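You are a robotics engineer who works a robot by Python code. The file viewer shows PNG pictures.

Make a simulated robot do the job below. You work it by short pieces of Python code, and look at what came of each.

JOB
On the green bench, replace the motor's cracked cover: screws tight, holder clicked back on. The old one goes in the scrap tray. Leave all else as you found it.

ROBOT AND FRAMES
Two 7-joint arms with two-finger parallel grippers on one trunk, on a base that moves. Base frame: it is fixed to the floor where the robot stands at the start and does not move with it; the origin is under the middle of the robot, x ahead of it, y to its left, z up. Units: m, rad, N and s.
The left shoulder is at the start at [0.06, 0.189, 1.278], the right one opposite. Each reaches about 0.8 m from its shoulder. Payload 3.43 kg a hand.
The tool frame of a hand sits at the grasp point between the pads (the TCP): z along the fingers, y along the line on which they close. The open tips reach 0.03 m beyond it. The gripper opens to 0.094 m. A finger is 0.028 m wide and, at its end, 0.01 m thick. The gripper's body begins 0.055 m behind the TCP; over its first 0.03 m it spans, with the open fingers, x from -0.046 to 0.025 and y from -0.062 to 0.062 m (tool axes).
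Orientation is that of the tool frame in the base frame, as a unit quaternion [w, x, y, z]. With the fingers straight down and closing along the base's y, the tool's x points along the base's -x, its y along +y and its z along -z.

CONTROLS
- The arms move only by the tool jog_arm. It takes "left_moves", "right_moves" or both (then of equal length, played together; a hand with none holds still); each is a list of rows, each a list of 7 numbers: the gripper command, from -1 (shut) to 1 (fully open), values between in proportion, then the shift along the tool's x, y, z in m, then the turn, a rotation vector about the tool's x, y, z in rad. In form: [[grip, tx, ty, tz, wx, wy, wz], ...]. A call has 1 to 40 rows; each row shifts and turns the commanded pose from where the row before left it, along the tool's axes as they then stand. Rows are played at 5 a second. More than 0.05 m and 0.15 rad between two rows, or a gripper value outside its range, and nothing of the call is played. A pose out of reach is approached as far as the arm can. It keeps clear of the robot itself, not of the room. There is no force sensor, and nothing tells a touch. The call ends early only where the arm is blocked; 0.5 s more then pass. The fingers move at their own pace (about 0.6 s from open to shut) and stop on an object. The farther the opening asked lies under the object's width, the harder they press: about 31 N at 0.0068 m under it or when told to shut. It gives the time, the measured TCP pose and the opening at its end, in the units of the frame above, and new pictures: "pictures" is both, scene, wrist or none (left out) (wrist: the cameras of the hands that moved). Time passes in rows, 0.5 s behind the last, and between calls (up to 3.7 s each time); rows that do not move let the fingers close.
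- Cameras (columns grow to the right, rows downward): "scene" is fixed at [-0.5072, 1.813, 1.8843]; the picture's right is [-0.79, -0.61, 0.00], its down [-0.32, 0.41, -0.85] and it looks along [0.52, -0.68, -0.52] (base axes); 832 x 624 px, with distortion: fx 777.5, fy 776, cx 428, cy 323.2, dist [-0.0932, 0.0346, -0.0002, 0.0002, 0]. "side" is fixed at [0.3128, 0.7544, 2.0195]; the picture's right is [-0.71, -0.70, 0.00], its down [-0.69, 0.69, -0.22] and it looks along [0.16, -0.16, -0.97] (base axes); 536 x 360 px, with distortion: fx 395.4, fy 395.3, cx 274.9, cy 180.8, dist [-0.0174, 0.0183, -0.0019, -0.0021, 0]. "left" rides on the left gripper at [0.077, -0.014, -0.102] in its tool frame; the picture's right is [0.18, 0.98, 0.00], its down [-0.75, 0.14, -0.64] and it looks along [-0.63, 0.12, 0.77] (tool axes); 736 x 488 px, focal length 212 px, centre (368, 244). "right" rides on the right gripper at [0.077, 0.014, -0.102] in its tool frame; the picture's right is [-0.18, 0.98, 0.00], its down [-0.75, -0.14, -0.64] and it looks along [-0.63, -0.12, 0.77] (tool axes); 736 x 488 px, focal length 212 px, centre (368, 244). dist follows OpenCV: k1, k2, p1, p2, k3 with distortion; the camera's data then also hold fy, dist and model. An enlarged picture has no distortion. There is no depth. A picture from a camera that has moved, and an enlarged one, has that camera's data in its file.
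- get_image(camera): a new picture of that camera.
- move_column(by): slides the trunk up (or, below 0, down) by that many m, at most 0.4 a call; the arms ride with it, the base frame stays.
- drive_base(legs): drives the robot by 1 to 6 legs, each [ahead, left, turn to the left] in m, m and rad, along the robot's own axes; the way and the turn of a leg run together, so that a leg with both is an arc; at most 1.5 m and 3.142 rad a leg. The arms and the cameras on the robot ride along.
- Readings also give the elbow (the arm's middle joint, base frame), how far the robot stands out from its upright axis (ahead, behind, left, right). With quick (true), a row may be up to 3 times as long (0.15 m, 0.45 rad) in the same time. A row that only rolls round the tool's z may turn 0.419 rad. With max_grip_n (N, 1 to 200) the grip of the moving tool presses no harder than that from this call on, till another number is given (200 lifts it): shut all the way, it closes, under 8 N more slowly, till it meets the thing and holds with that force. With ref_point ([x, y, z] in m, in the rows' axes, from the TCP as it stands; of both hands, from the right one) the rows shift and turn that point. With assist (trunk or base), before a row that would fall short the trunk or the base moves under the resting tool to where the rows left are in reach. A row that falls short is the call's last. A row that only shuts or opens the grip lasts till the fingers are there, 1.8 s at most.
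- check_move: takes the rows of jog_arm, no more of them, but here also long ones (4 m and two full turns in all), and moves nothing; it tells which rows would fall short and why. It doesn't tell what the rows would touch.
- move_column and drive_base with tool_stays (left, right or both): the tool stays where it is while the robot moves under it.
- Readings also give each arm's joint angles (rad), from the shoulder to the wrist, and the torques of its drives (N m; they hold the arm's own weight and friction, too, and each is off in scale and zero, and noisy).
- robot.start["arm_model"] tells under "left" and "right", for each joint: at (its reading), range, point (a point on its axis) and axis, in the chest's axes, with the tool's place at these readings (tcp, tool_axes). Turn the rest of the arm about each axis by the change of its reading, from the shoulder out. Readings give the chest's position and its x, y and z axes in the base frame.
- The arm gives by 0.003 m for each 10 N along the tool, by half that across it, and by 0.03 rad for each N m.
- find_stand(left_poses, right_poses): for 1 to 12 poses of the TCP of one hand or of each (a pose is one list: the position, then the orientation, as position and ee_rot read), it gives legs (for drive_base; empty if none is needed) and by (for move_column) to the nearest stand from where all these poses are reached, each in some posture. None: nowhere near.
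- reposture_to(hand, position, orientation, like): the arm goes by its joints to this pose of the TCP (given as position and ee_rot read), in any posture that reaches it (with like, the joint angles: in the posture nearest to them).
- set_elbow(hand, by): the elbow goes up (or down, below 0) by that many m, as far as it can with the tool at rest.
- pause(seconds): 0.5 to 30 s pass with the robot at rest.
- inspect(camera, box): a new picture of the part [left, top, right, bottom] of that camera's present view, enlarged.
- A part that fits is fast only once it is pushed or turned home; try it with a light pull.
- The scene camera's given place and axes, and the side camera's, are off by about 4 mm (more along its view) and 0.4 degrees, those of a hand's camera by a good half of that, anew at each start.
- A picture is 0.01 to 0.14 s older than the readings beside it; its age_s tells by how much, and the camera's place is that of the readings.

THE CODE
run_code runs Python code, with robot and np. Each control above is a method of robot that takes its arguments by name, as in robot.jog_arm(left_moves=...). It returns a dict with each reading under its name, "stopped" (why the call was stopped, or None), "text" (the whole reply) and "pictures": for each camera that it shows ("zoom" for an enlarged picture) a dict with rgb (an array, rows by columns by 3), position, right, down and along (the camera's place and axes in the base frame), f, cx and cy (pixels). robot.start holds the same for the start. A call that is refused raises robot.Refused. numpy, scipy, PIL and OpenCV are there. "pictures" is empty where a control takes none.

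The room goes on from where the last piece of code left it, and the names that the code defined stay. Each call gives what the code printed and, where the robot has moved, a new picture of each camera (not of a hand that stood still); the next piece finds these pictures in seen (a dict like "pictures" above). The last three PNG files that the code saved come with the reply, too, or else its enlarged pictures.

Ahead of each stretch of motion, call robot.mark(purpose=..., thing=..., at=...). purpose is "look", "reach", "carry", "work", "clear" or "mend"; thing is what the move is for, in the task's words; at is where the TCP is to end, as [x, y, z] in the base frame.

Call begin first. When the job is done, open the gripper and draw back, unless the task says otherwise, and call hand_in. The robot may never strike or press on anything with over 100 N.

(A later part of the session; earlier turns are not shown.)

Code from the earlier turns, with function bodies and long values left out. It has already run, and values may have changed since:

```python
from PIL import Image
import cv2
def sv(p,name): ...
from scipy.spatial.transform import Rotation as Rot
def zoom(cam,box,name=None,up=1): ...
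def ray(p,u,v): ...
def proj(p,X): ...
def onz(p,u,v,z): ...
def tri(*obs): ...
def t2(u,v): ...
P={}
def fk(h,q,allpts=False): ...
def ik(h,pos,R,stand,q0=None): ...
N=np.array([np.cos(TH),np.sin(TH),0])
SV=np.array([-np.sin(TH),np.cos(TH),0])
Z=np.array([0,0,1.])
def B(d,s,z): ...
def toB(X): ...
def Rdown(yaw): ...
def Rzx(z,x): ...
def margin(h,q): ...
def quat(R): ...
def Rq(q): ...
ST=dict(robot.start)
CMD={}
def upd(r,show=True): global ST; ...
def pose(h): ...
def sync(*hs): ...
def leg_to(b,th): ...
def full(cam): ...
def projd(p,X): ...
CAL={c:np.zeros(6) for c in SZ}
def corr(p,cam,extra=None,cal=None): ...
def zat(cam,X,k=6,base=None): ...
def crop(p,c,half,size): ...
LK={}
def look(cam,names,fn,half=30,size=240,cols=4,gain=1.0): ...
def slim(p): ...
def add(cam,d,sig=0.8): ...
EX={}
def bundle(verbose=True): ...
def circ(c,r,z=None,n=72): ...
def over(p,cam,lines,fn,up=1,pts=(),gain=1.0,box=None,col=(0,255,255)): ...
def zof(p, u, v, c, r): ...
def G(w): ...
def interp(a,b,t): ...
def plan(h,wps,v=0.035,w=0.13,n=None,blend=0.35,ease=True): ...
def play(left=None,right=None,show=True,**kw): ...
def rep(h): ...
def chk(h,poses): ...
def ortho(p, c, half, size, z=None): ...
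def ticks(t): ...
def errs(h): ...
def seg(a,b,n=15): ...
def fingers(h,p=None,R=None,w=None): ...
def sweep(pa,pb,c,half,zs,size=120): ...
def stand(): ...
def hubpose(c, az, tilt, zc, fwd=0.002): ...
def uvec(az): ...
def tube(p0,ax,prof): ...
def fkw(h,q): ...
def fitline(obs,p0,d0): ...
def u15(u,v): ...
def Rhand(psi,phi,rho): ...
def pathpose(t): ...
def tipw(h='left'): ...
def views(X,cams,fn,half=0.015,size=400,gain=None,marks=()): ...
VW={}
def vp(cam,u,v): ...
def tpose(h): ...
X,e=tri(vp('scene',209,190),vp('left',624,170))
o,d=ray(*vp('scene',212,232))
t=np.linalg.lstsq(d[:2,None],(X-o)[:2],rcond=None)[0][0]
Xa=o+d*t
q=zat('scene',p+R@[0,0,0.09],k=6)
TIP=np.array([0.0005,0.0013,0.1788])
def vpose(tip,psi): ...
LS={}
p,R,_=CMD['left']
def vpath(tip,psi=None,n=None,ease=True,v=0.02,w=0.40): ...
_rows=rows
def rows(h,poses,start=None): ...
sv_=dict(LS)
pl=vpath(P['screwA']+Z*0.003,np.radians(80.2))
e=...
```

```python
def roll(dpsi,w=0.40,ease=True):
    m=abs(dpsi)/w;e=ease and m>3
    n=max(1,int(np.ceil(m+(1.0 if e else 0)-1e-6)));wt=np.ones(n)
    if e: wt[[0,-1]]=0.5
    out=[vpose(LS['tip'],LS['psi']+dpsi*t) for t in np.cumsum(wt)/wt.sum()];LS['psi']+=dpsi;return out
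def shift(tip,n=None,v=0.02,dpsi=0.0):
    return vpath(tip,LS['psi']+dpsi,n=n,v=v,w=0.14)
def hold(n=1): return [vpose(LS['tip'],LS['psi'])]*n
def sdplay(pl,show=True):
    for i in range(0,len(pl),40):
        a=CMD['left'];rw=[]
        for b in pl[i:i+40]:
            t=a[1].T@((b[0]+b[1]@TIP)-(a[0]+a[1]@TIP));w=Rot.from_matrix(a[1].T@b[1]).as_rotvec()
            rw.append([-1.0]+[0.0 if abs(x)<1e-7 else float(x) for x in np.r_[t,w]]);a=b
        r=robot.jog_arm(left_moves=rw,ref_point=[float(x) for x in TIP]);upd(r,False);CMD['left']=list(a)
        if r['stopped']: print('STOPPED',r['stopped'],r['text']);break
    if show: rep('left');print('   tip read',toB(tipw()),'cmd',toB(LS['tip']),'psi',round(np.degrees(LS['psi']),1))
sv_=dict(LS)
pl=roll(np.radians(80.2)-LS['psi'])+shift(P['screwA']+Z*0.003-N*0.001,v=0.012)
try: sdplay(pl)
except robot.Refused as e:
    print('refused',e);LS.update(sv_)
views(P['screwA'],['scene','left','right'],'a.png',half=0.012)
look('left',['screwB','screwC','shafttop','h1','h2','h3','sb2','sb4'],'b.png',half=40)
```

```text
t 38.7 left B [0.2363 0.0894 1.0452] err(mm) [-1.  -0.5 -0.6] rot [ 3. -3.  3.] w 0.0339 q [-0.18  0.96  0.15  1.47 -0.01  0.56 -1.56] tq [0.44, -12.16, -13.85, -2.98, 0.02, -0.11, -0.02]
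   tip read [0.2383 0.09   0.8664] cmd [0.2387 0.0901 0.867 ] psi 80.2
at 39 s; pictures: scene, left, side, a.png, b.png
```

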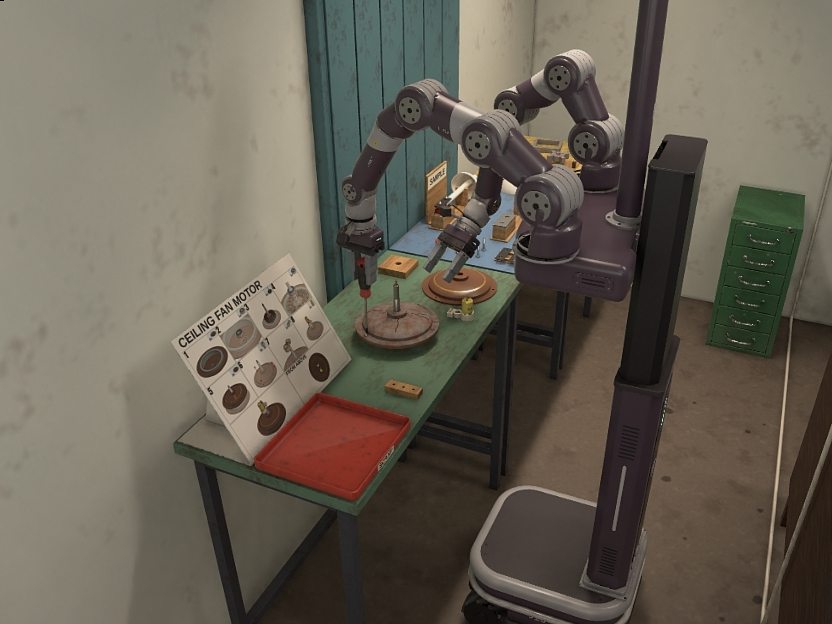

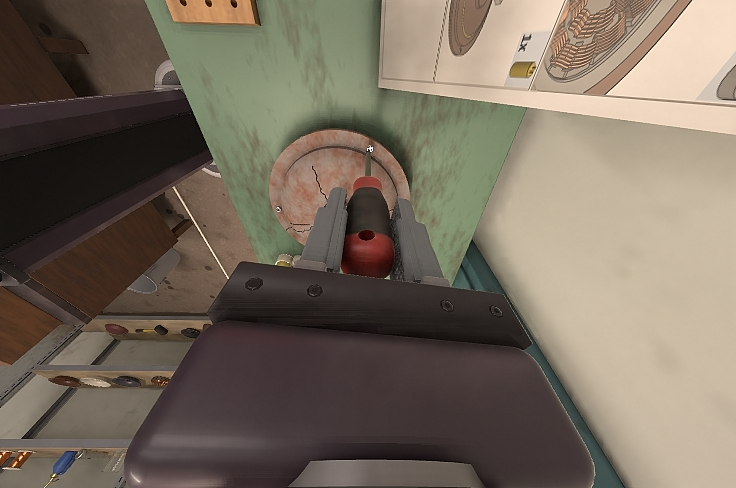

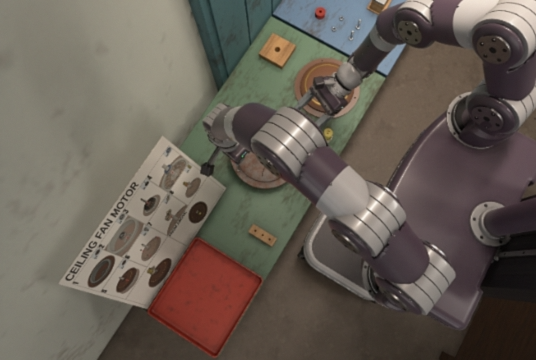

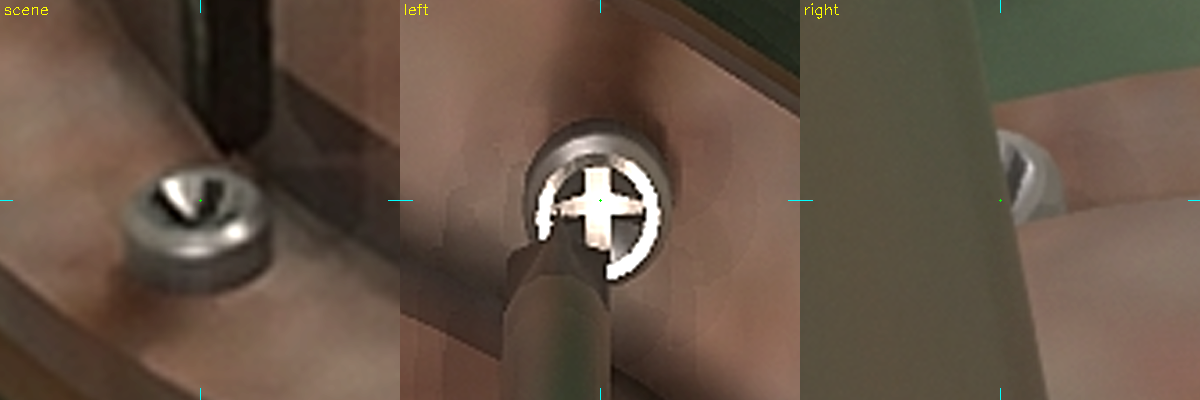

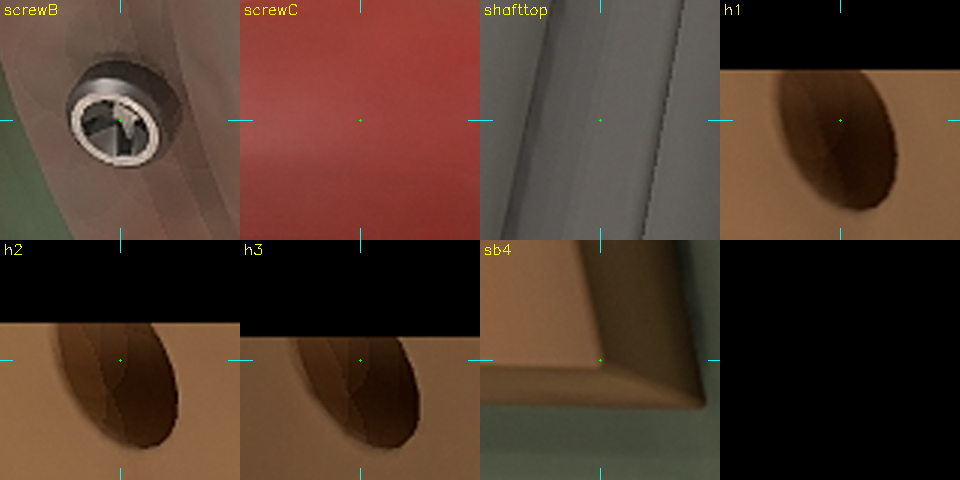

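```python
LK[('left','screwA')]=VW['left']
add('left',dict(screwA=(597,217),screwB=(115,130),sb4=(602,366)),1.2)
bundle(False);print(EX[('left',ST['t'])]*1000,CAL['left']*1000)
X,e=tri(vp('scene',229,112),vp('left',559,251));p,R=tpose('left');print(toB(X),e,R.T@(X-p),toB(P['screwA']))
print('pred',toB(p+R@TIP))
```

```text
rms 0.3329656613252274 []
[-0.0561 -0.3679  0.1898  0.5548  0.6019 -0.8562] [-0.8441  0.0842 -3.7014  1.6823  1.9851 -0.4501]
[0.2373 0.0898 0.8709] [0.0001, 0.0001] [-0.0002  0.0005  0.1738] [0.2396 0.09   0.8643]
pred [0.2383 0.0904 0.866 ]
at 39 s; pictures: none, as the robot has not moved
```

```python
def rel(X,obs):
    # obs: cam -> (tip px, target px, height of the tip feature over the apex) in the last views()
    A=[];b=[]
    for cam,(tp_,tg,dz) in obs.items():
        q,c,s,u0,v0=VW[cam];cq=corr(q,cam);J=np.array([(proj(cq,X+e*1e-3)-proj(cq,X))*s/1e-3 for e in (N,SV,Z)]).T
        A.append(J);b.append(np.array(tp_,float)-tg-J[:,2]*dz)
    A=np.vstack(A);b=np.concatenate(b);x=np.linalg.lstsq(A,b,rcond=None)[0]
    print('tip - target (mm)',np.round(x*1000,2),'res px',np.round(A@x-b,1));return N*x[0]+SV*x[1]+Z*x[2]
d=rel(P['screwA'],{'scene':((232,153),(198,203),0),'left':((559,251),(597,217),0.003)})
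def settip(t):
    global TIP
    TIP=np.array(t,float);p,R,_=CMD['left'];LS['tip']=p+R@TIP
settip([-0.0003,0.0002,0.1782]);print(toB(LS['tip']));OFF=LS['tip']-(P['screwA']+d);print('OFF',OFF*1000)
tA=P['screwA']+OFF
robot.mark(purpose='work',thing='screw A: seat the tip and unscrew',at=list(vpose(tA-Z*0.003,0)[0]))
sdplay(shift(tA+Z*0.002,n=1)+hold(1)+shift(tA-Z*0.003,n=2))
views(P['screwA'],['scene','left','right'],'a.png',half=0.012)
```

```text
tip - target (mm) [-2.42 -0.05  4.11] res px [-1.1  0.3 -0.9  0.6]
[0.2374 0.0895 0.8676]
OFF [ 0.3418 -0.3685 -0.7954]
t 39.7 left B [0.2388 0.089  1.0392] err(mm) [-0.9 -0.9  0.5] rot [ 3. -3.  4.] w 0.0339 q [-0.18  0.98  0.14  1.45 -0.01  0.56 -1.56] tq [0.41, -12.05, -13.03, -2.77, -0.01, -0.17, -0.03]
   tip read [0.2395 0.089  0.861 ] cmd [0.2399 0.0895 0.8605] psi 80.2
at 40 s; pictures: scene, left, side, a.png
```

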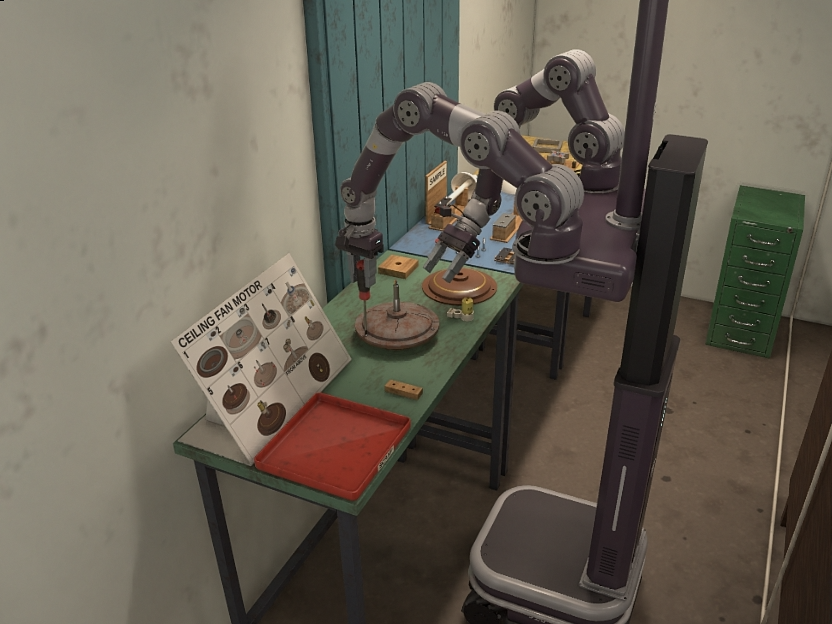

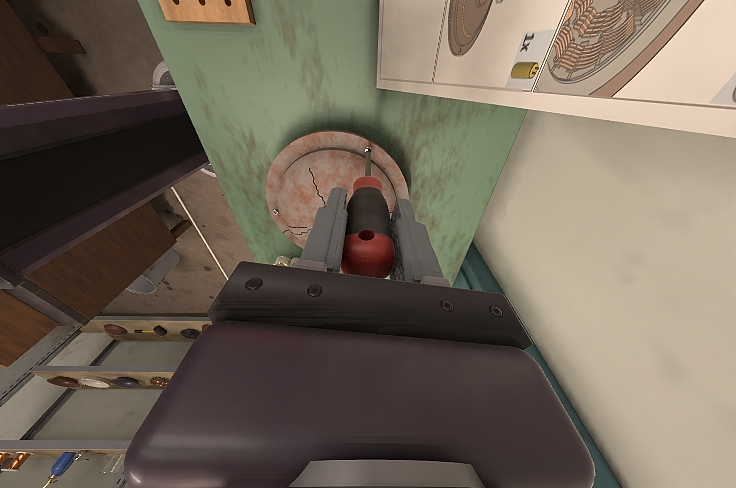

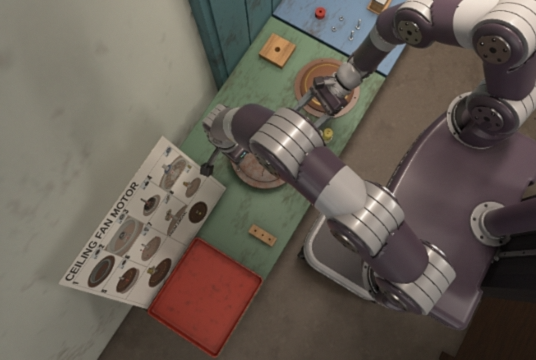

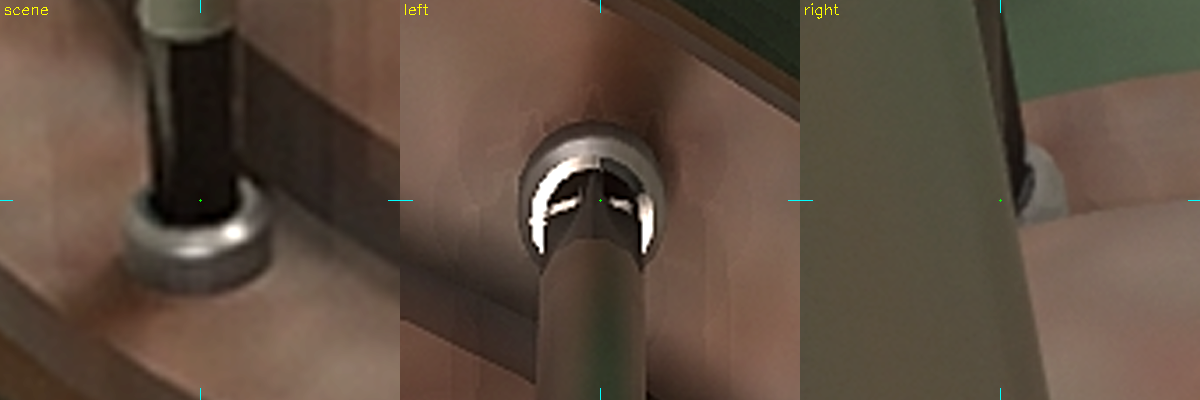

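```python
def motorshot():
    return zat('scene',B(0.197,0.003,0.875),k=7)
M0=motorshot()
def cmpm(M,fn):
    a=M0['rgb'].astype(float);b=M['rgb'].astype(float)
    Image.fromarray(np.clip(np.dstack([a.mean(2),b.mean(2),b.mean(2)])*1.8,0,255).astype(np.uint8)).save(fn)
sdplay(shift(tA-Z*0.0042,n=1)+roll(np.pi/2,w=0.27))
views(P['screwA'],['scene','left','right'],'a.png',half=0.012);cmpm(motorshot(),'b.png')
```

```text
t 41.7 left B [0.2392 0.0901 1.0392] err(mm) [-0.4  0.7  1.7] rot [-2. -6.  1.] w 0.0339 q [-0.17  0.97  0.18  1.44  0.    0.56  0.  ] tq [0.34, -10.53, -12.75, -2.71, -0.04, 0.32, -0.03]
   tip read [0.2405 0.0897 0.861 ] cmd [0.2399 0.0895 0.8593] psi 170.2
at 42 s; pictures: scene, left, side, a.png, b.png
```

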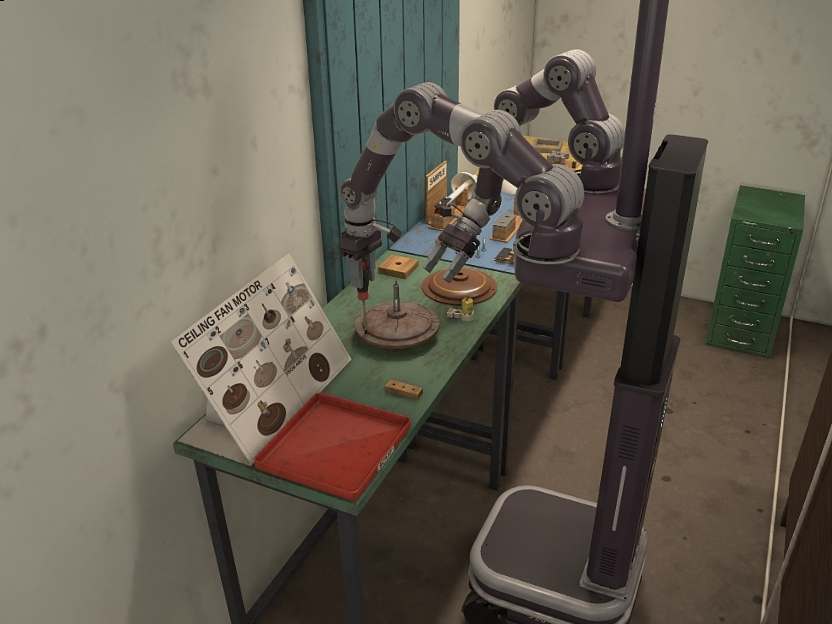

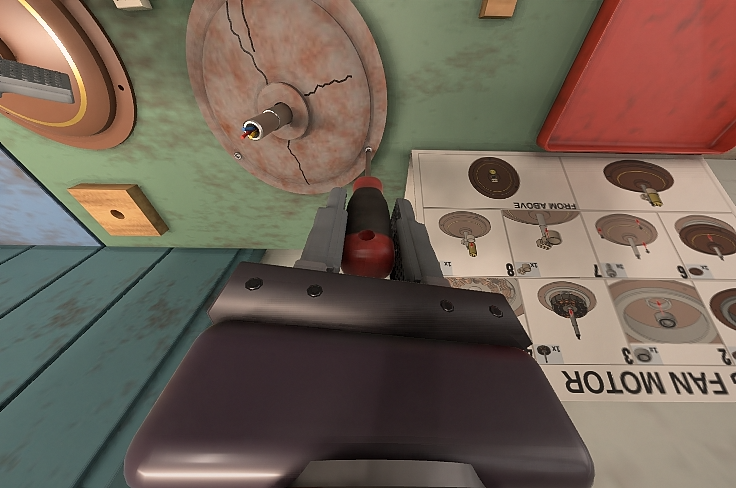

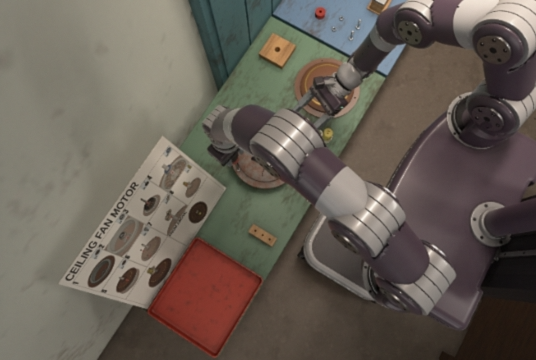

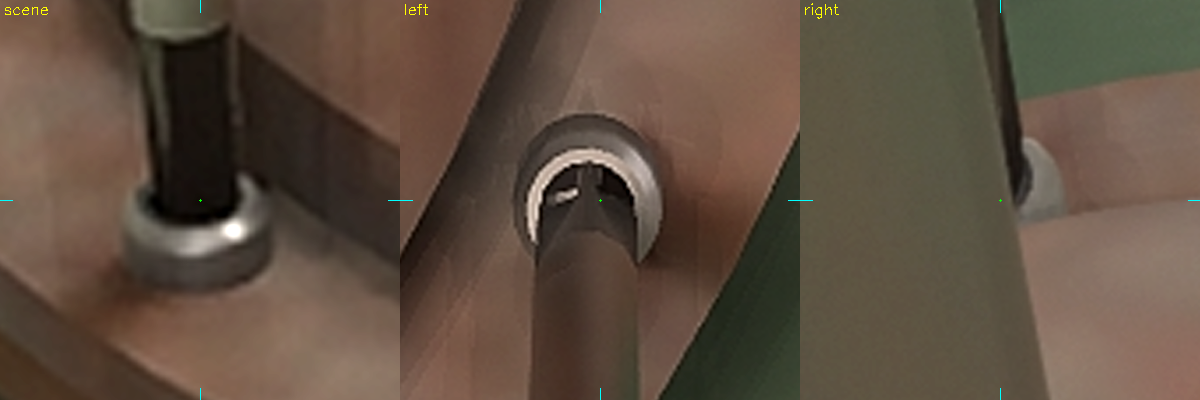

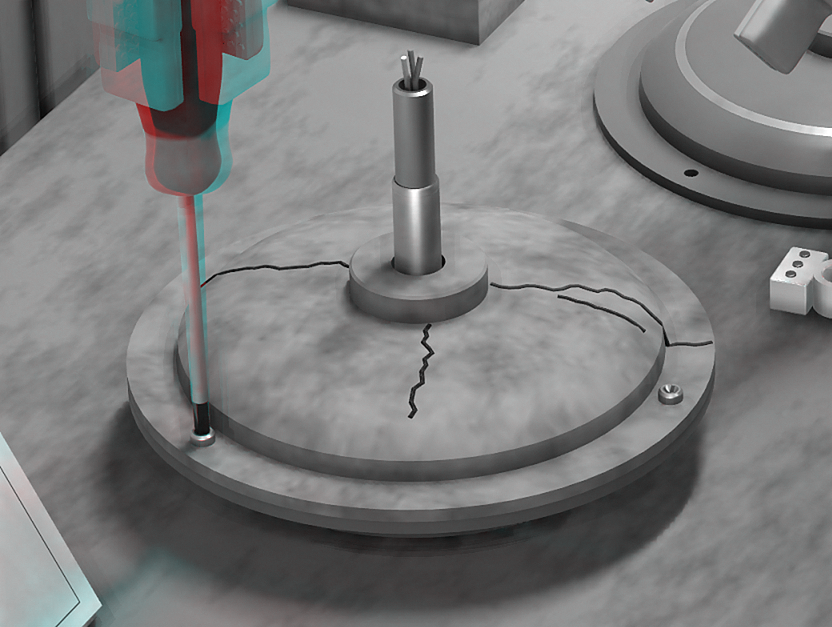

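```python
sdplay(roll(2.93))
im1=views(P['screwA'],['scene','left','right'],None,half=0.012)
sdplay(shift(tA+Z*0.0035,n=2))
im2=views(P['screwA'],['scene','left','right'],None,half=0.012)
Image.fromarray(np.vstack([im1,im2])).save('a.png')
```

```text
t 44.1 left B [0.2401 0.0887 1.0382] err(mm) [-0.2 -0.9  0.7] rot [ 4. -0.  6.] w 0.0339 q [-0.18  0.96  0.21  1.4  -0.01  0.58  2.94] tq [0.15, -10.52, -11.27, -2.34, 0.05, -0.36, -0.05]
   tip read [0.2399 0.0893 0.86  ] cmd [0.2399 0.0895 0.8593] psi 338.1
t 44.9 left B [0.2388 0.0897 1.0446] err(mm) [-1.5  0.1 -0.6] rot [0. 2. 2.] w 0.0339 q [-0.17  0.94  0.22  1.41 -0.    0.58  2.93] tq [0.46, -11.83, -14.66, -3.5, 0.03, 0.04, -0.07]
   tip read [0.2381 0.0897 0.8664] cmd [0.2399 0.0895 0.867 ] psi 338.1
at 45 s; pictures: scene, left, side, a.png
```

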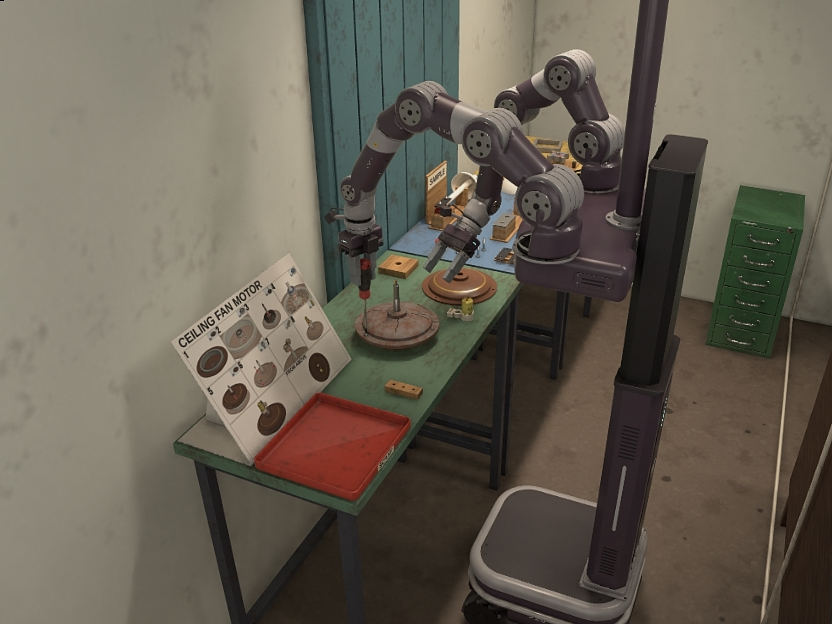

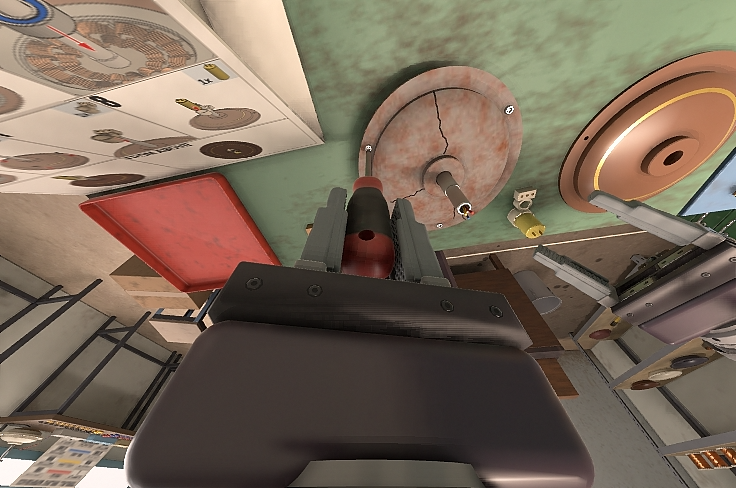

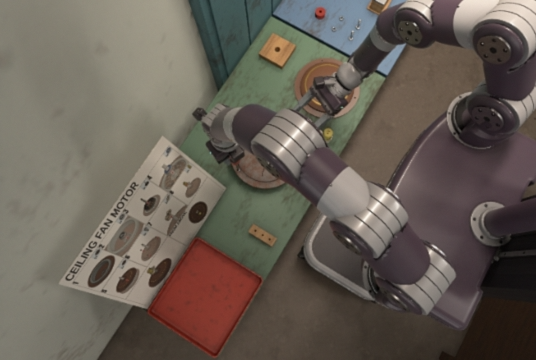

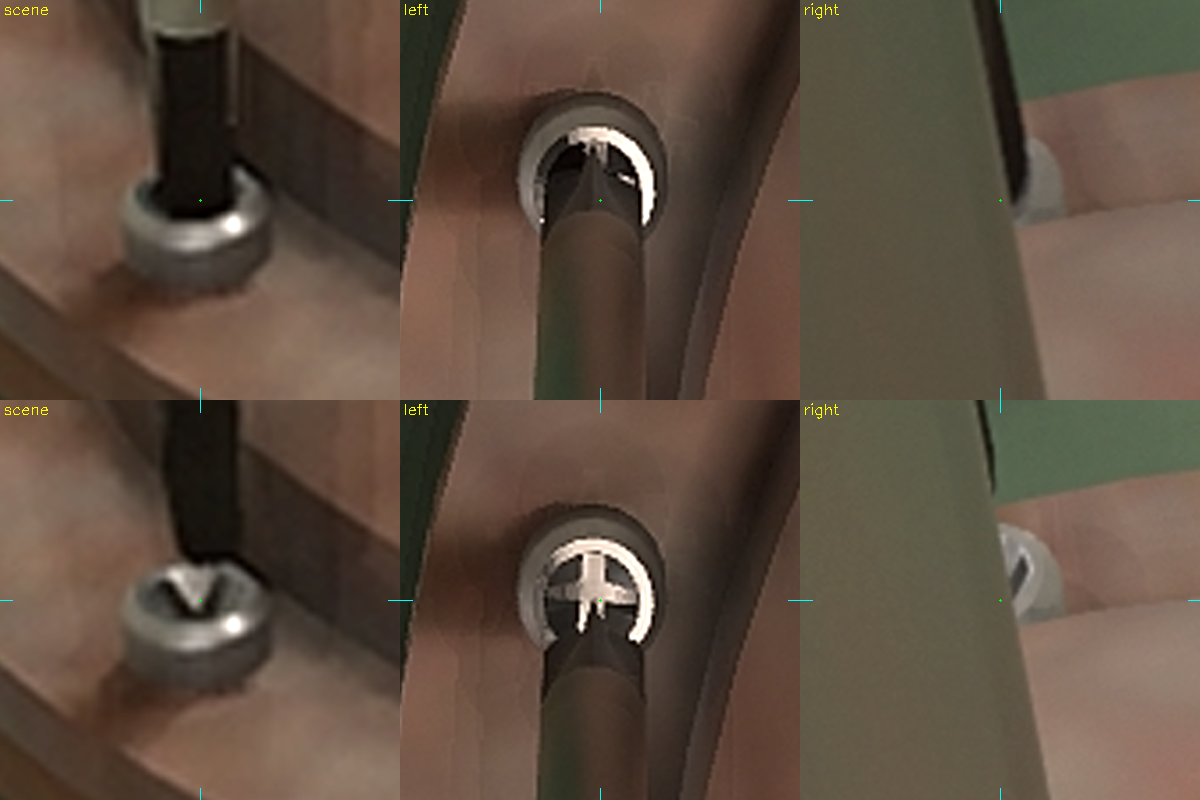

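```python
def tile(cam,X,half=0.012,size=400):
    q=zat(cam,X);cq=corr(q,cam);c=proj(cq,X);depth=(X-cq['position'])@cq['along'];return crop(q,c,half*q['f']/depth,size)
TPL=tile('scene',P['screwA'])[205:280,120:278].copy();TPLz=0.00055
def headz(X):
    t=tile('scene',X);m=cv2.matchTemplate(t,TPL,cv2.TM_CCOEFF_NORMED);_,v,_,loc=cv2.minMaxLoc(m)
    return (205-loc[1])/14.3*1e-3+TPLz,(loc[0]-120)/16.7*1e-3,v
def stroke(t,rise,press=0.0042,ang=1.5*np.pi,lift=0.0035):
    pl=roll(-ang)+shift(t+Z*(rise-press+0.0003),n=2)+roll(ang)+shift(t+Z*(rise+0.0006+lift),n=2)
    sdplay(pl)
rise=0.00055;ims=[]
for i in range(2):
    stroke(tA,rise);z,x,v=headz(P['screwA']);print('head',round(z*1000,2),round(x*1000,2),round(v,2))
    ims.append(views(P['screwA'],['scene','left','right'],None,half=0.012))
    if v<0.7 or z>rise+0.0015 or z<rise+0.0002: break
    rise=z
Image.fromarray(np.vstack(ims)).save('a.png')
```

```text
t 51.5 left B [0.2404 0.0903 1.047 ] err(mm) [0.2 0.7 0.7] rot [-4.  0.  0.] w 0.0338 q [-0.17  0.92  0.26  1.37  0.    0.59  2.92] tq [0.41, -12.4, -13.21, -3.59, -0.01, -0.12, -0.04]
   tip read [0.2399 0.0896 0.8688] cmd [0.2399 0.0895 0.8681] psi 338.1
head 1.11 -0.06 0.98
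t 58.0 left B [0.2394 0.0908 1.0468] err(mm) [-0.8  1.2 -0.1] rot [-0. -2. -4.] w 0.0338 q [-0.17  0.89  0.29  1.37  0.    0.58  2.93] tq [0.34, -11.7, -14.14, -3.62, 0.01, -0.04, -0.07]
   tip read [0.2394 0.0906 0.8686] cmd [0.2399 0.0895 0.8687] psi 338.1
head 1.67 -0.12 0.97
at 58 s; pictures: scene, side, a.png
```

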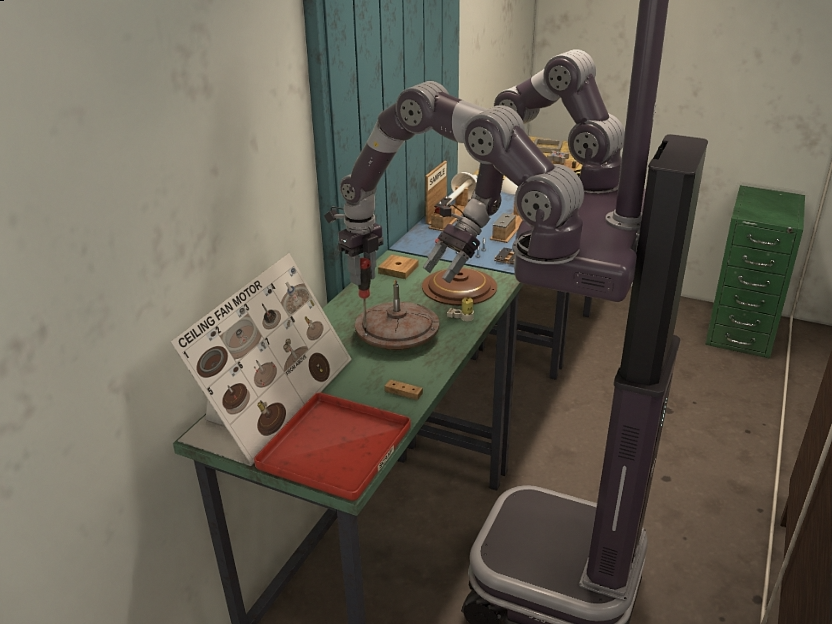

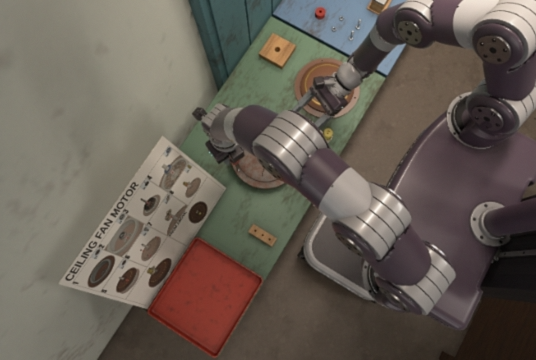

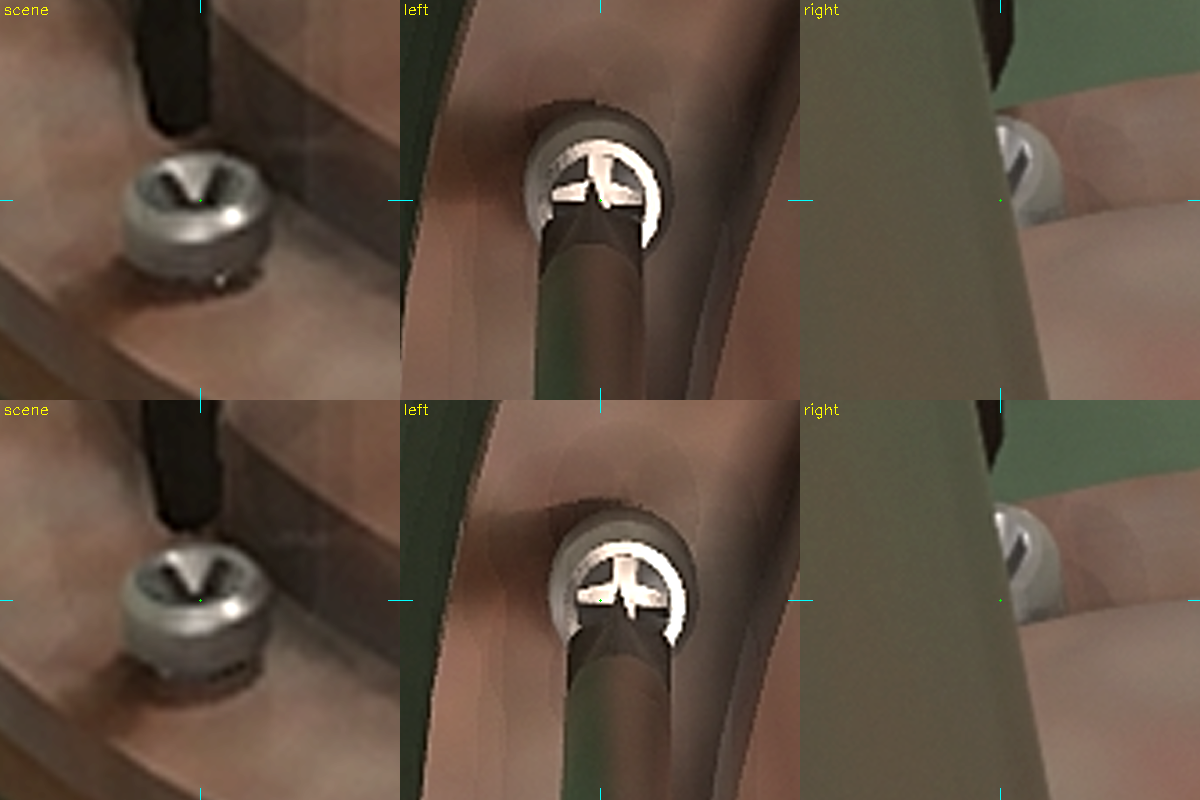

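```python
ims=[]
for i in range(3):
    stroke(tA,rise);z,x,v=headz(P['screwA']);print('head',round(z*1000,2),round(x*1000,2),round(v,2))
    ims.append(views(P['screwA'],['scene','left','right'],None,half=0.012))
    if v<0.7 or z>rise+0.0015 or z<rise+0.0004: break
    rise=z
Image.fromarray(np.vstack(ims)).save('a.png')
```

```text
t 64.2 left B [0.24   0.0907 1.0488] err(mm) [-0.2  1.1  1.4] rot [-2. -2.  4.] w 0.0338 q [-0.17  0.86  0.36  1.31  0.    0.61  2.93] tq [0.32, -11.55, -14.98, -3.6, -0.05, 0.04, -0.06]
   tip read [0.2399 0.0902 0.8706] cmd [0.2399 0.0895 0.8692] psi 338.1
head 2.3 -0.12 0.96
t 70.6 left B [0.241  0.09   1.0489] err(mm) [0.8 0.4 0.8] rot [0. 2. 2.] w 0.0339 q [-0.17  0.84  0.41  1.27 -0.    0.62  2.94] tq [0.37, -11.58, -15.16, -3.7, -0.01, 0.04, -0.08]
   tip read [0.2403 0.09   0.8707] cmd [0.2399 0.0895 0.8699] psi 338.1
head 2.86 -0.12 0.96
t 77.0 left B [0.2408 0.0904 1.0468] err(mm) [ 0.5  0.7 -1.8] rot [ 0.  2. -4.] w 0.0339 q [-0.17  0.83  0.44  1.24  0.    0.63  2.92] tq [0.25, -11.58, -15.0, -3.58, -0.04, 0.04, 0.02]
   tip read [0.2401 0.0904 0.8686] cmd [0.2399 0.0895 0.8704] psi 338.1
head 3.0 -0.36 0.96
at 77 s; pictures: scene, side, a.png
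```

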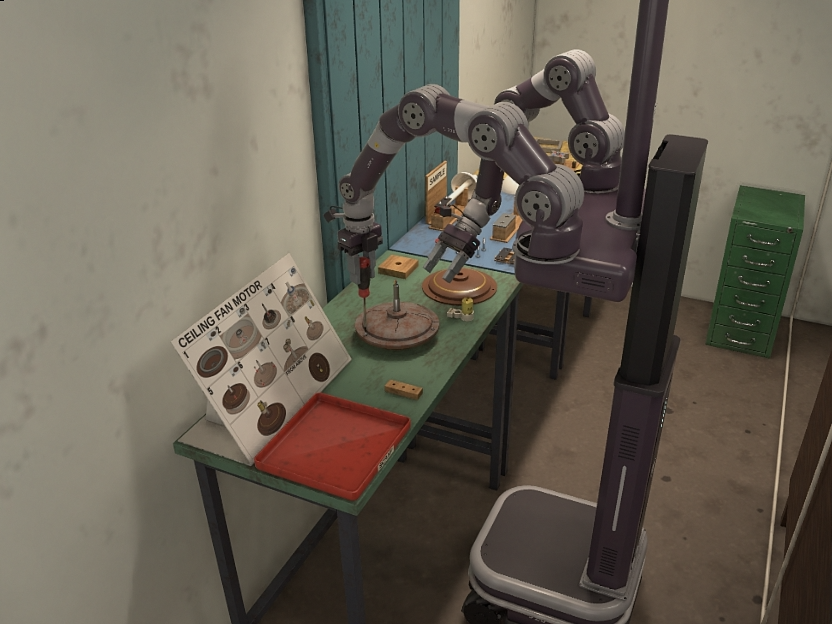

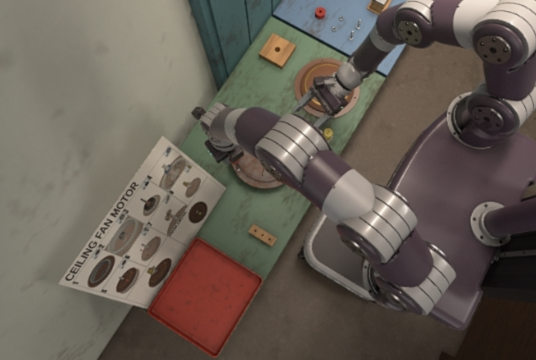

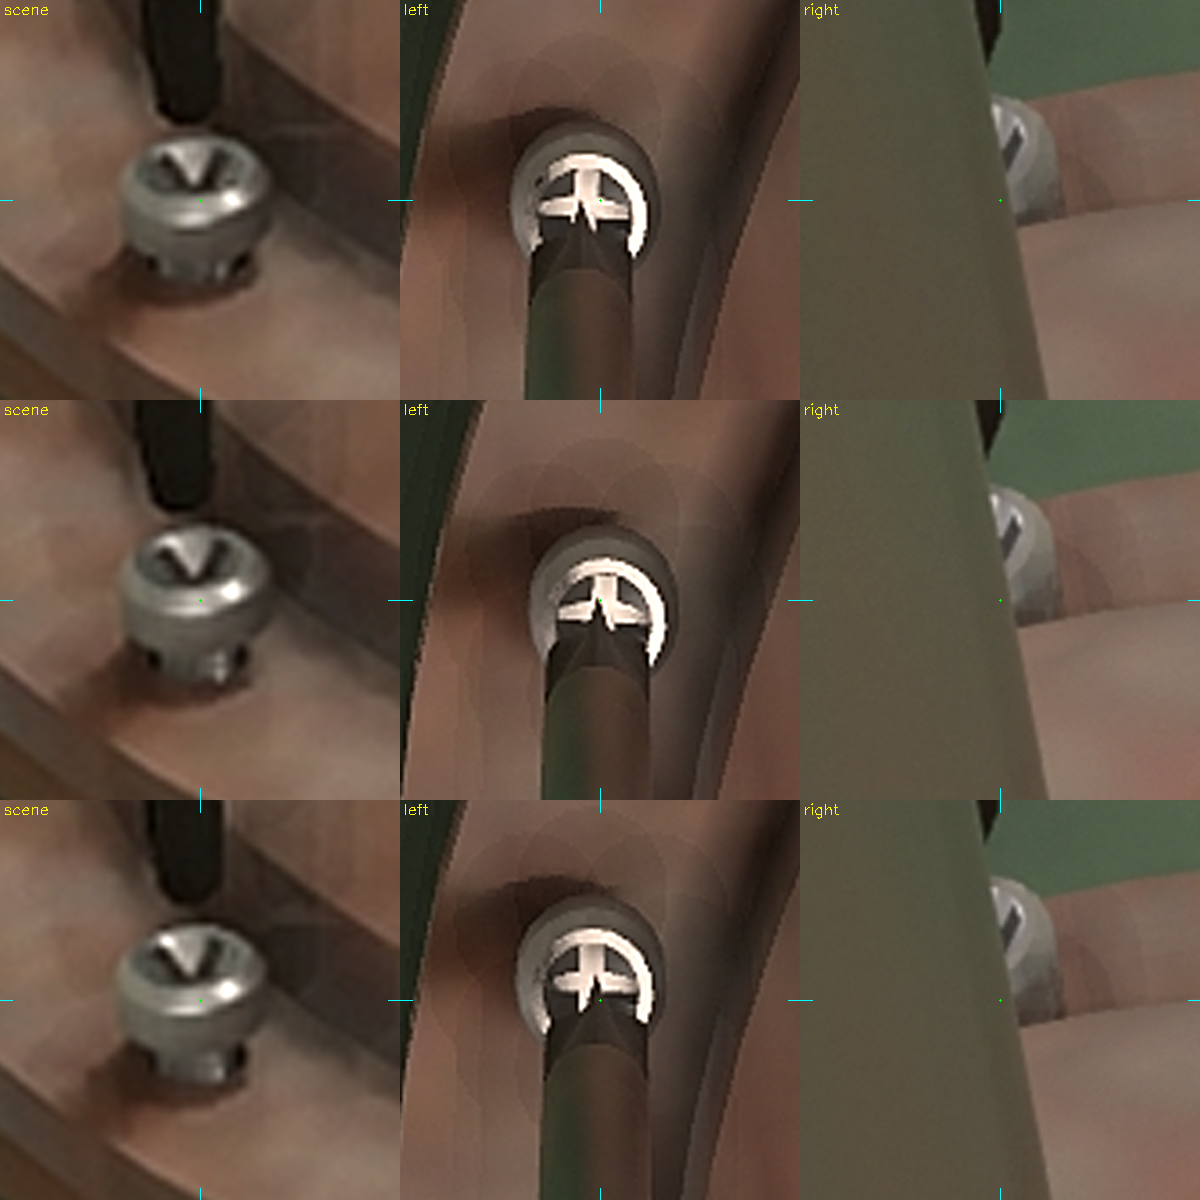

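```python
P['looseA']=P['screwA']+Z*0.003
def transit(t,psi,zc=0.905,hover=0.004):
    # arc over the dome, rolling on the way; what is left of the roll follows over the screw
    a=LS['tip'].copy();b=t+Z*hover;n=10
    s=np.cumsum([.4,.8,1,1,1,1,1,1,.8,.4]);s/=s[-1];out=[]
    dp=np.clip(psi-LS['psi'],-0.14*n,0.14*n);p0=LS['psi']
    for i,x in enumerate(s):
        k=np.clip((x-0.06)/0.84,0,1);k=k*k*(3-2*k);X=a+(b-a)*k;X[2]=a[2]+(b[2]-a[2])*x+(zc-(a[2]+b[2])/2)*np.sin(np.pi*x)**0.7
        out.append(vpose(X,p0+dp*(i+1)/n))
    LS['tip']=b;LS['psi']=p0+dp;out[-1]=vpose(b,LS['psi'])
    if abs(psi-LS['psi'])>1e-4: out+=roll(psi-LS['psi'])
    return out
tC=P['screwC']+OFF
pl=transit(tC,np.radians(-9.8),hover=0.005);print([np.round(toB(x[0]+x[1]@TIP),3).tolist() for x in pl[:11]]);chk('left',pl)
robot.mark(purpose='reach',thing='screw C with the screwdriver tip',at=list(vpose(tC,0)[0]))
sdplay(pl)
views(P['screwC'],['scene','left','right'],'a.png',half=0.012)
```

```text
[[0.24, 0.09, 0.88], [0.24, 0.085, 0.89], [0.241, 0.065, 0.899], [0.243, 0.035, 0.904], [0.245, -0.0, 0.905], [0.247, -0.034, 0.903], [0.249, -0.062, 0.898], [0.249, -0.077, 0.889], [0.25, -0.078, 0.878], [0.25, -0.078, 0.868], [0.25, -0.078, 0.868]]
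every row is in reach
t 82.0 left B [ 0.2507 -0.0787  1.0458] err(mm) [ 0.9 -1.  -0.8] rot [2. 2. 5.] w 0.0339 q [-0.48  1.09  0.28  0.92 -0.    0.86 -2.82] tq [0.3, -13.19, -16.21, -4.32, 0.07, 0.03, -0.04]
   tip read [ 0.2501 -0.0784  0.8676] cmd [ 0.2495 -0.0778  0.8684] psi -9.8
at 82 s; pictures: scene, left, side, a.png
```

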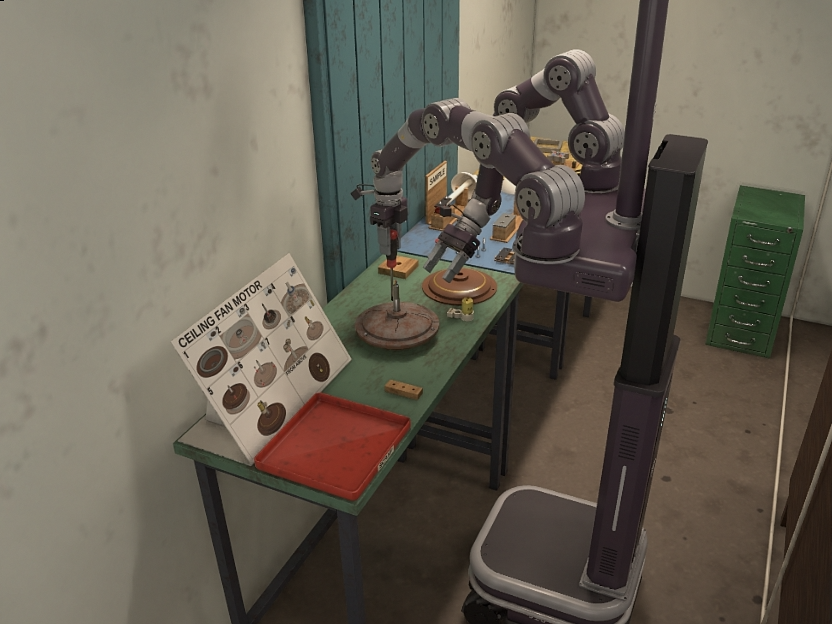

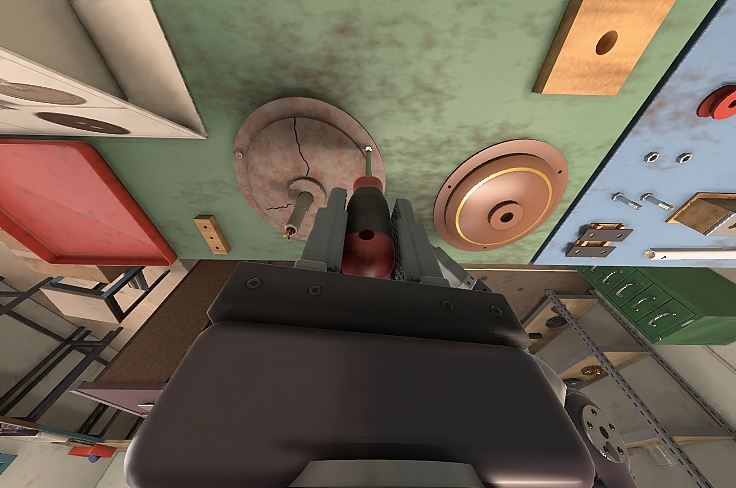

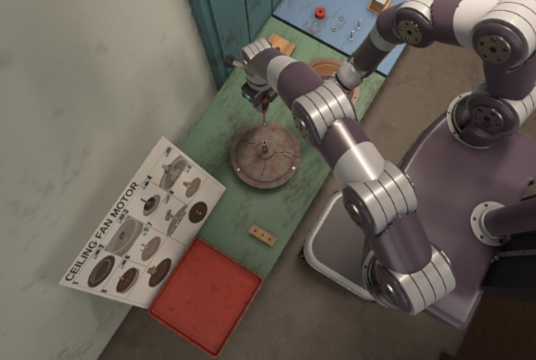

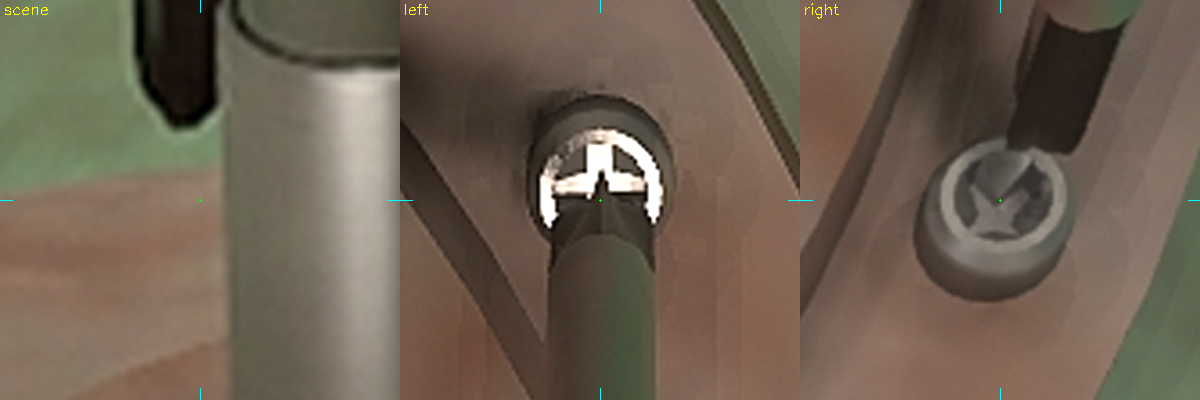

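```python
d=rel(P['screwC'],{'scene':((185,128),(200,200),0),'left':((604,215),(601,195),0.003),'right':((1049,125),(1002,195),0.003)})
tC=LS['tip']-d*np.array([1,1,0]);tC[2]=P['screwC'][2]-0.0005;print(toB(tC))
robot.mark(purpose='work',thing='screw C: unscrew',at=list(vpose(tC,0)[0]))
R0C=tile('right',P['screwC'])
sdplay(shift(tC+Z*0.002,n=1)+shift(tC-Z*0.0039,n=2))
im1=views(P['screwC'],['scene','left','right'],None,half=0.012);Image.fromarray(im1).save('a.png')
```

```text
tip - target (mm) [ 1.04 -0.42  4.42] res px [ 0.6  1.5  4.4 -0.6 -2.3 -3.5]
[ 0.2485 -0.0774  0.8637]
t 83.0 left B [ 0.2486 -0.0788  1.0382] err(mm) [-0.2 -1.6  0.2] rot [4. 0. 7.] w 0.0339 q [-0.49  1.1   0.28  0.92 -0.    0.84 -2.82] tq [0.14, -12.58, -13.79, -3.28, 0.03, -0.05, 0.02]
   tip read [ 0.2484 -0.0782  0.86  ] cmd [ 0.2485 -0.0774  0.8598] psi -9.8
at 83 s; pictures: scene, left, side, a.png
```

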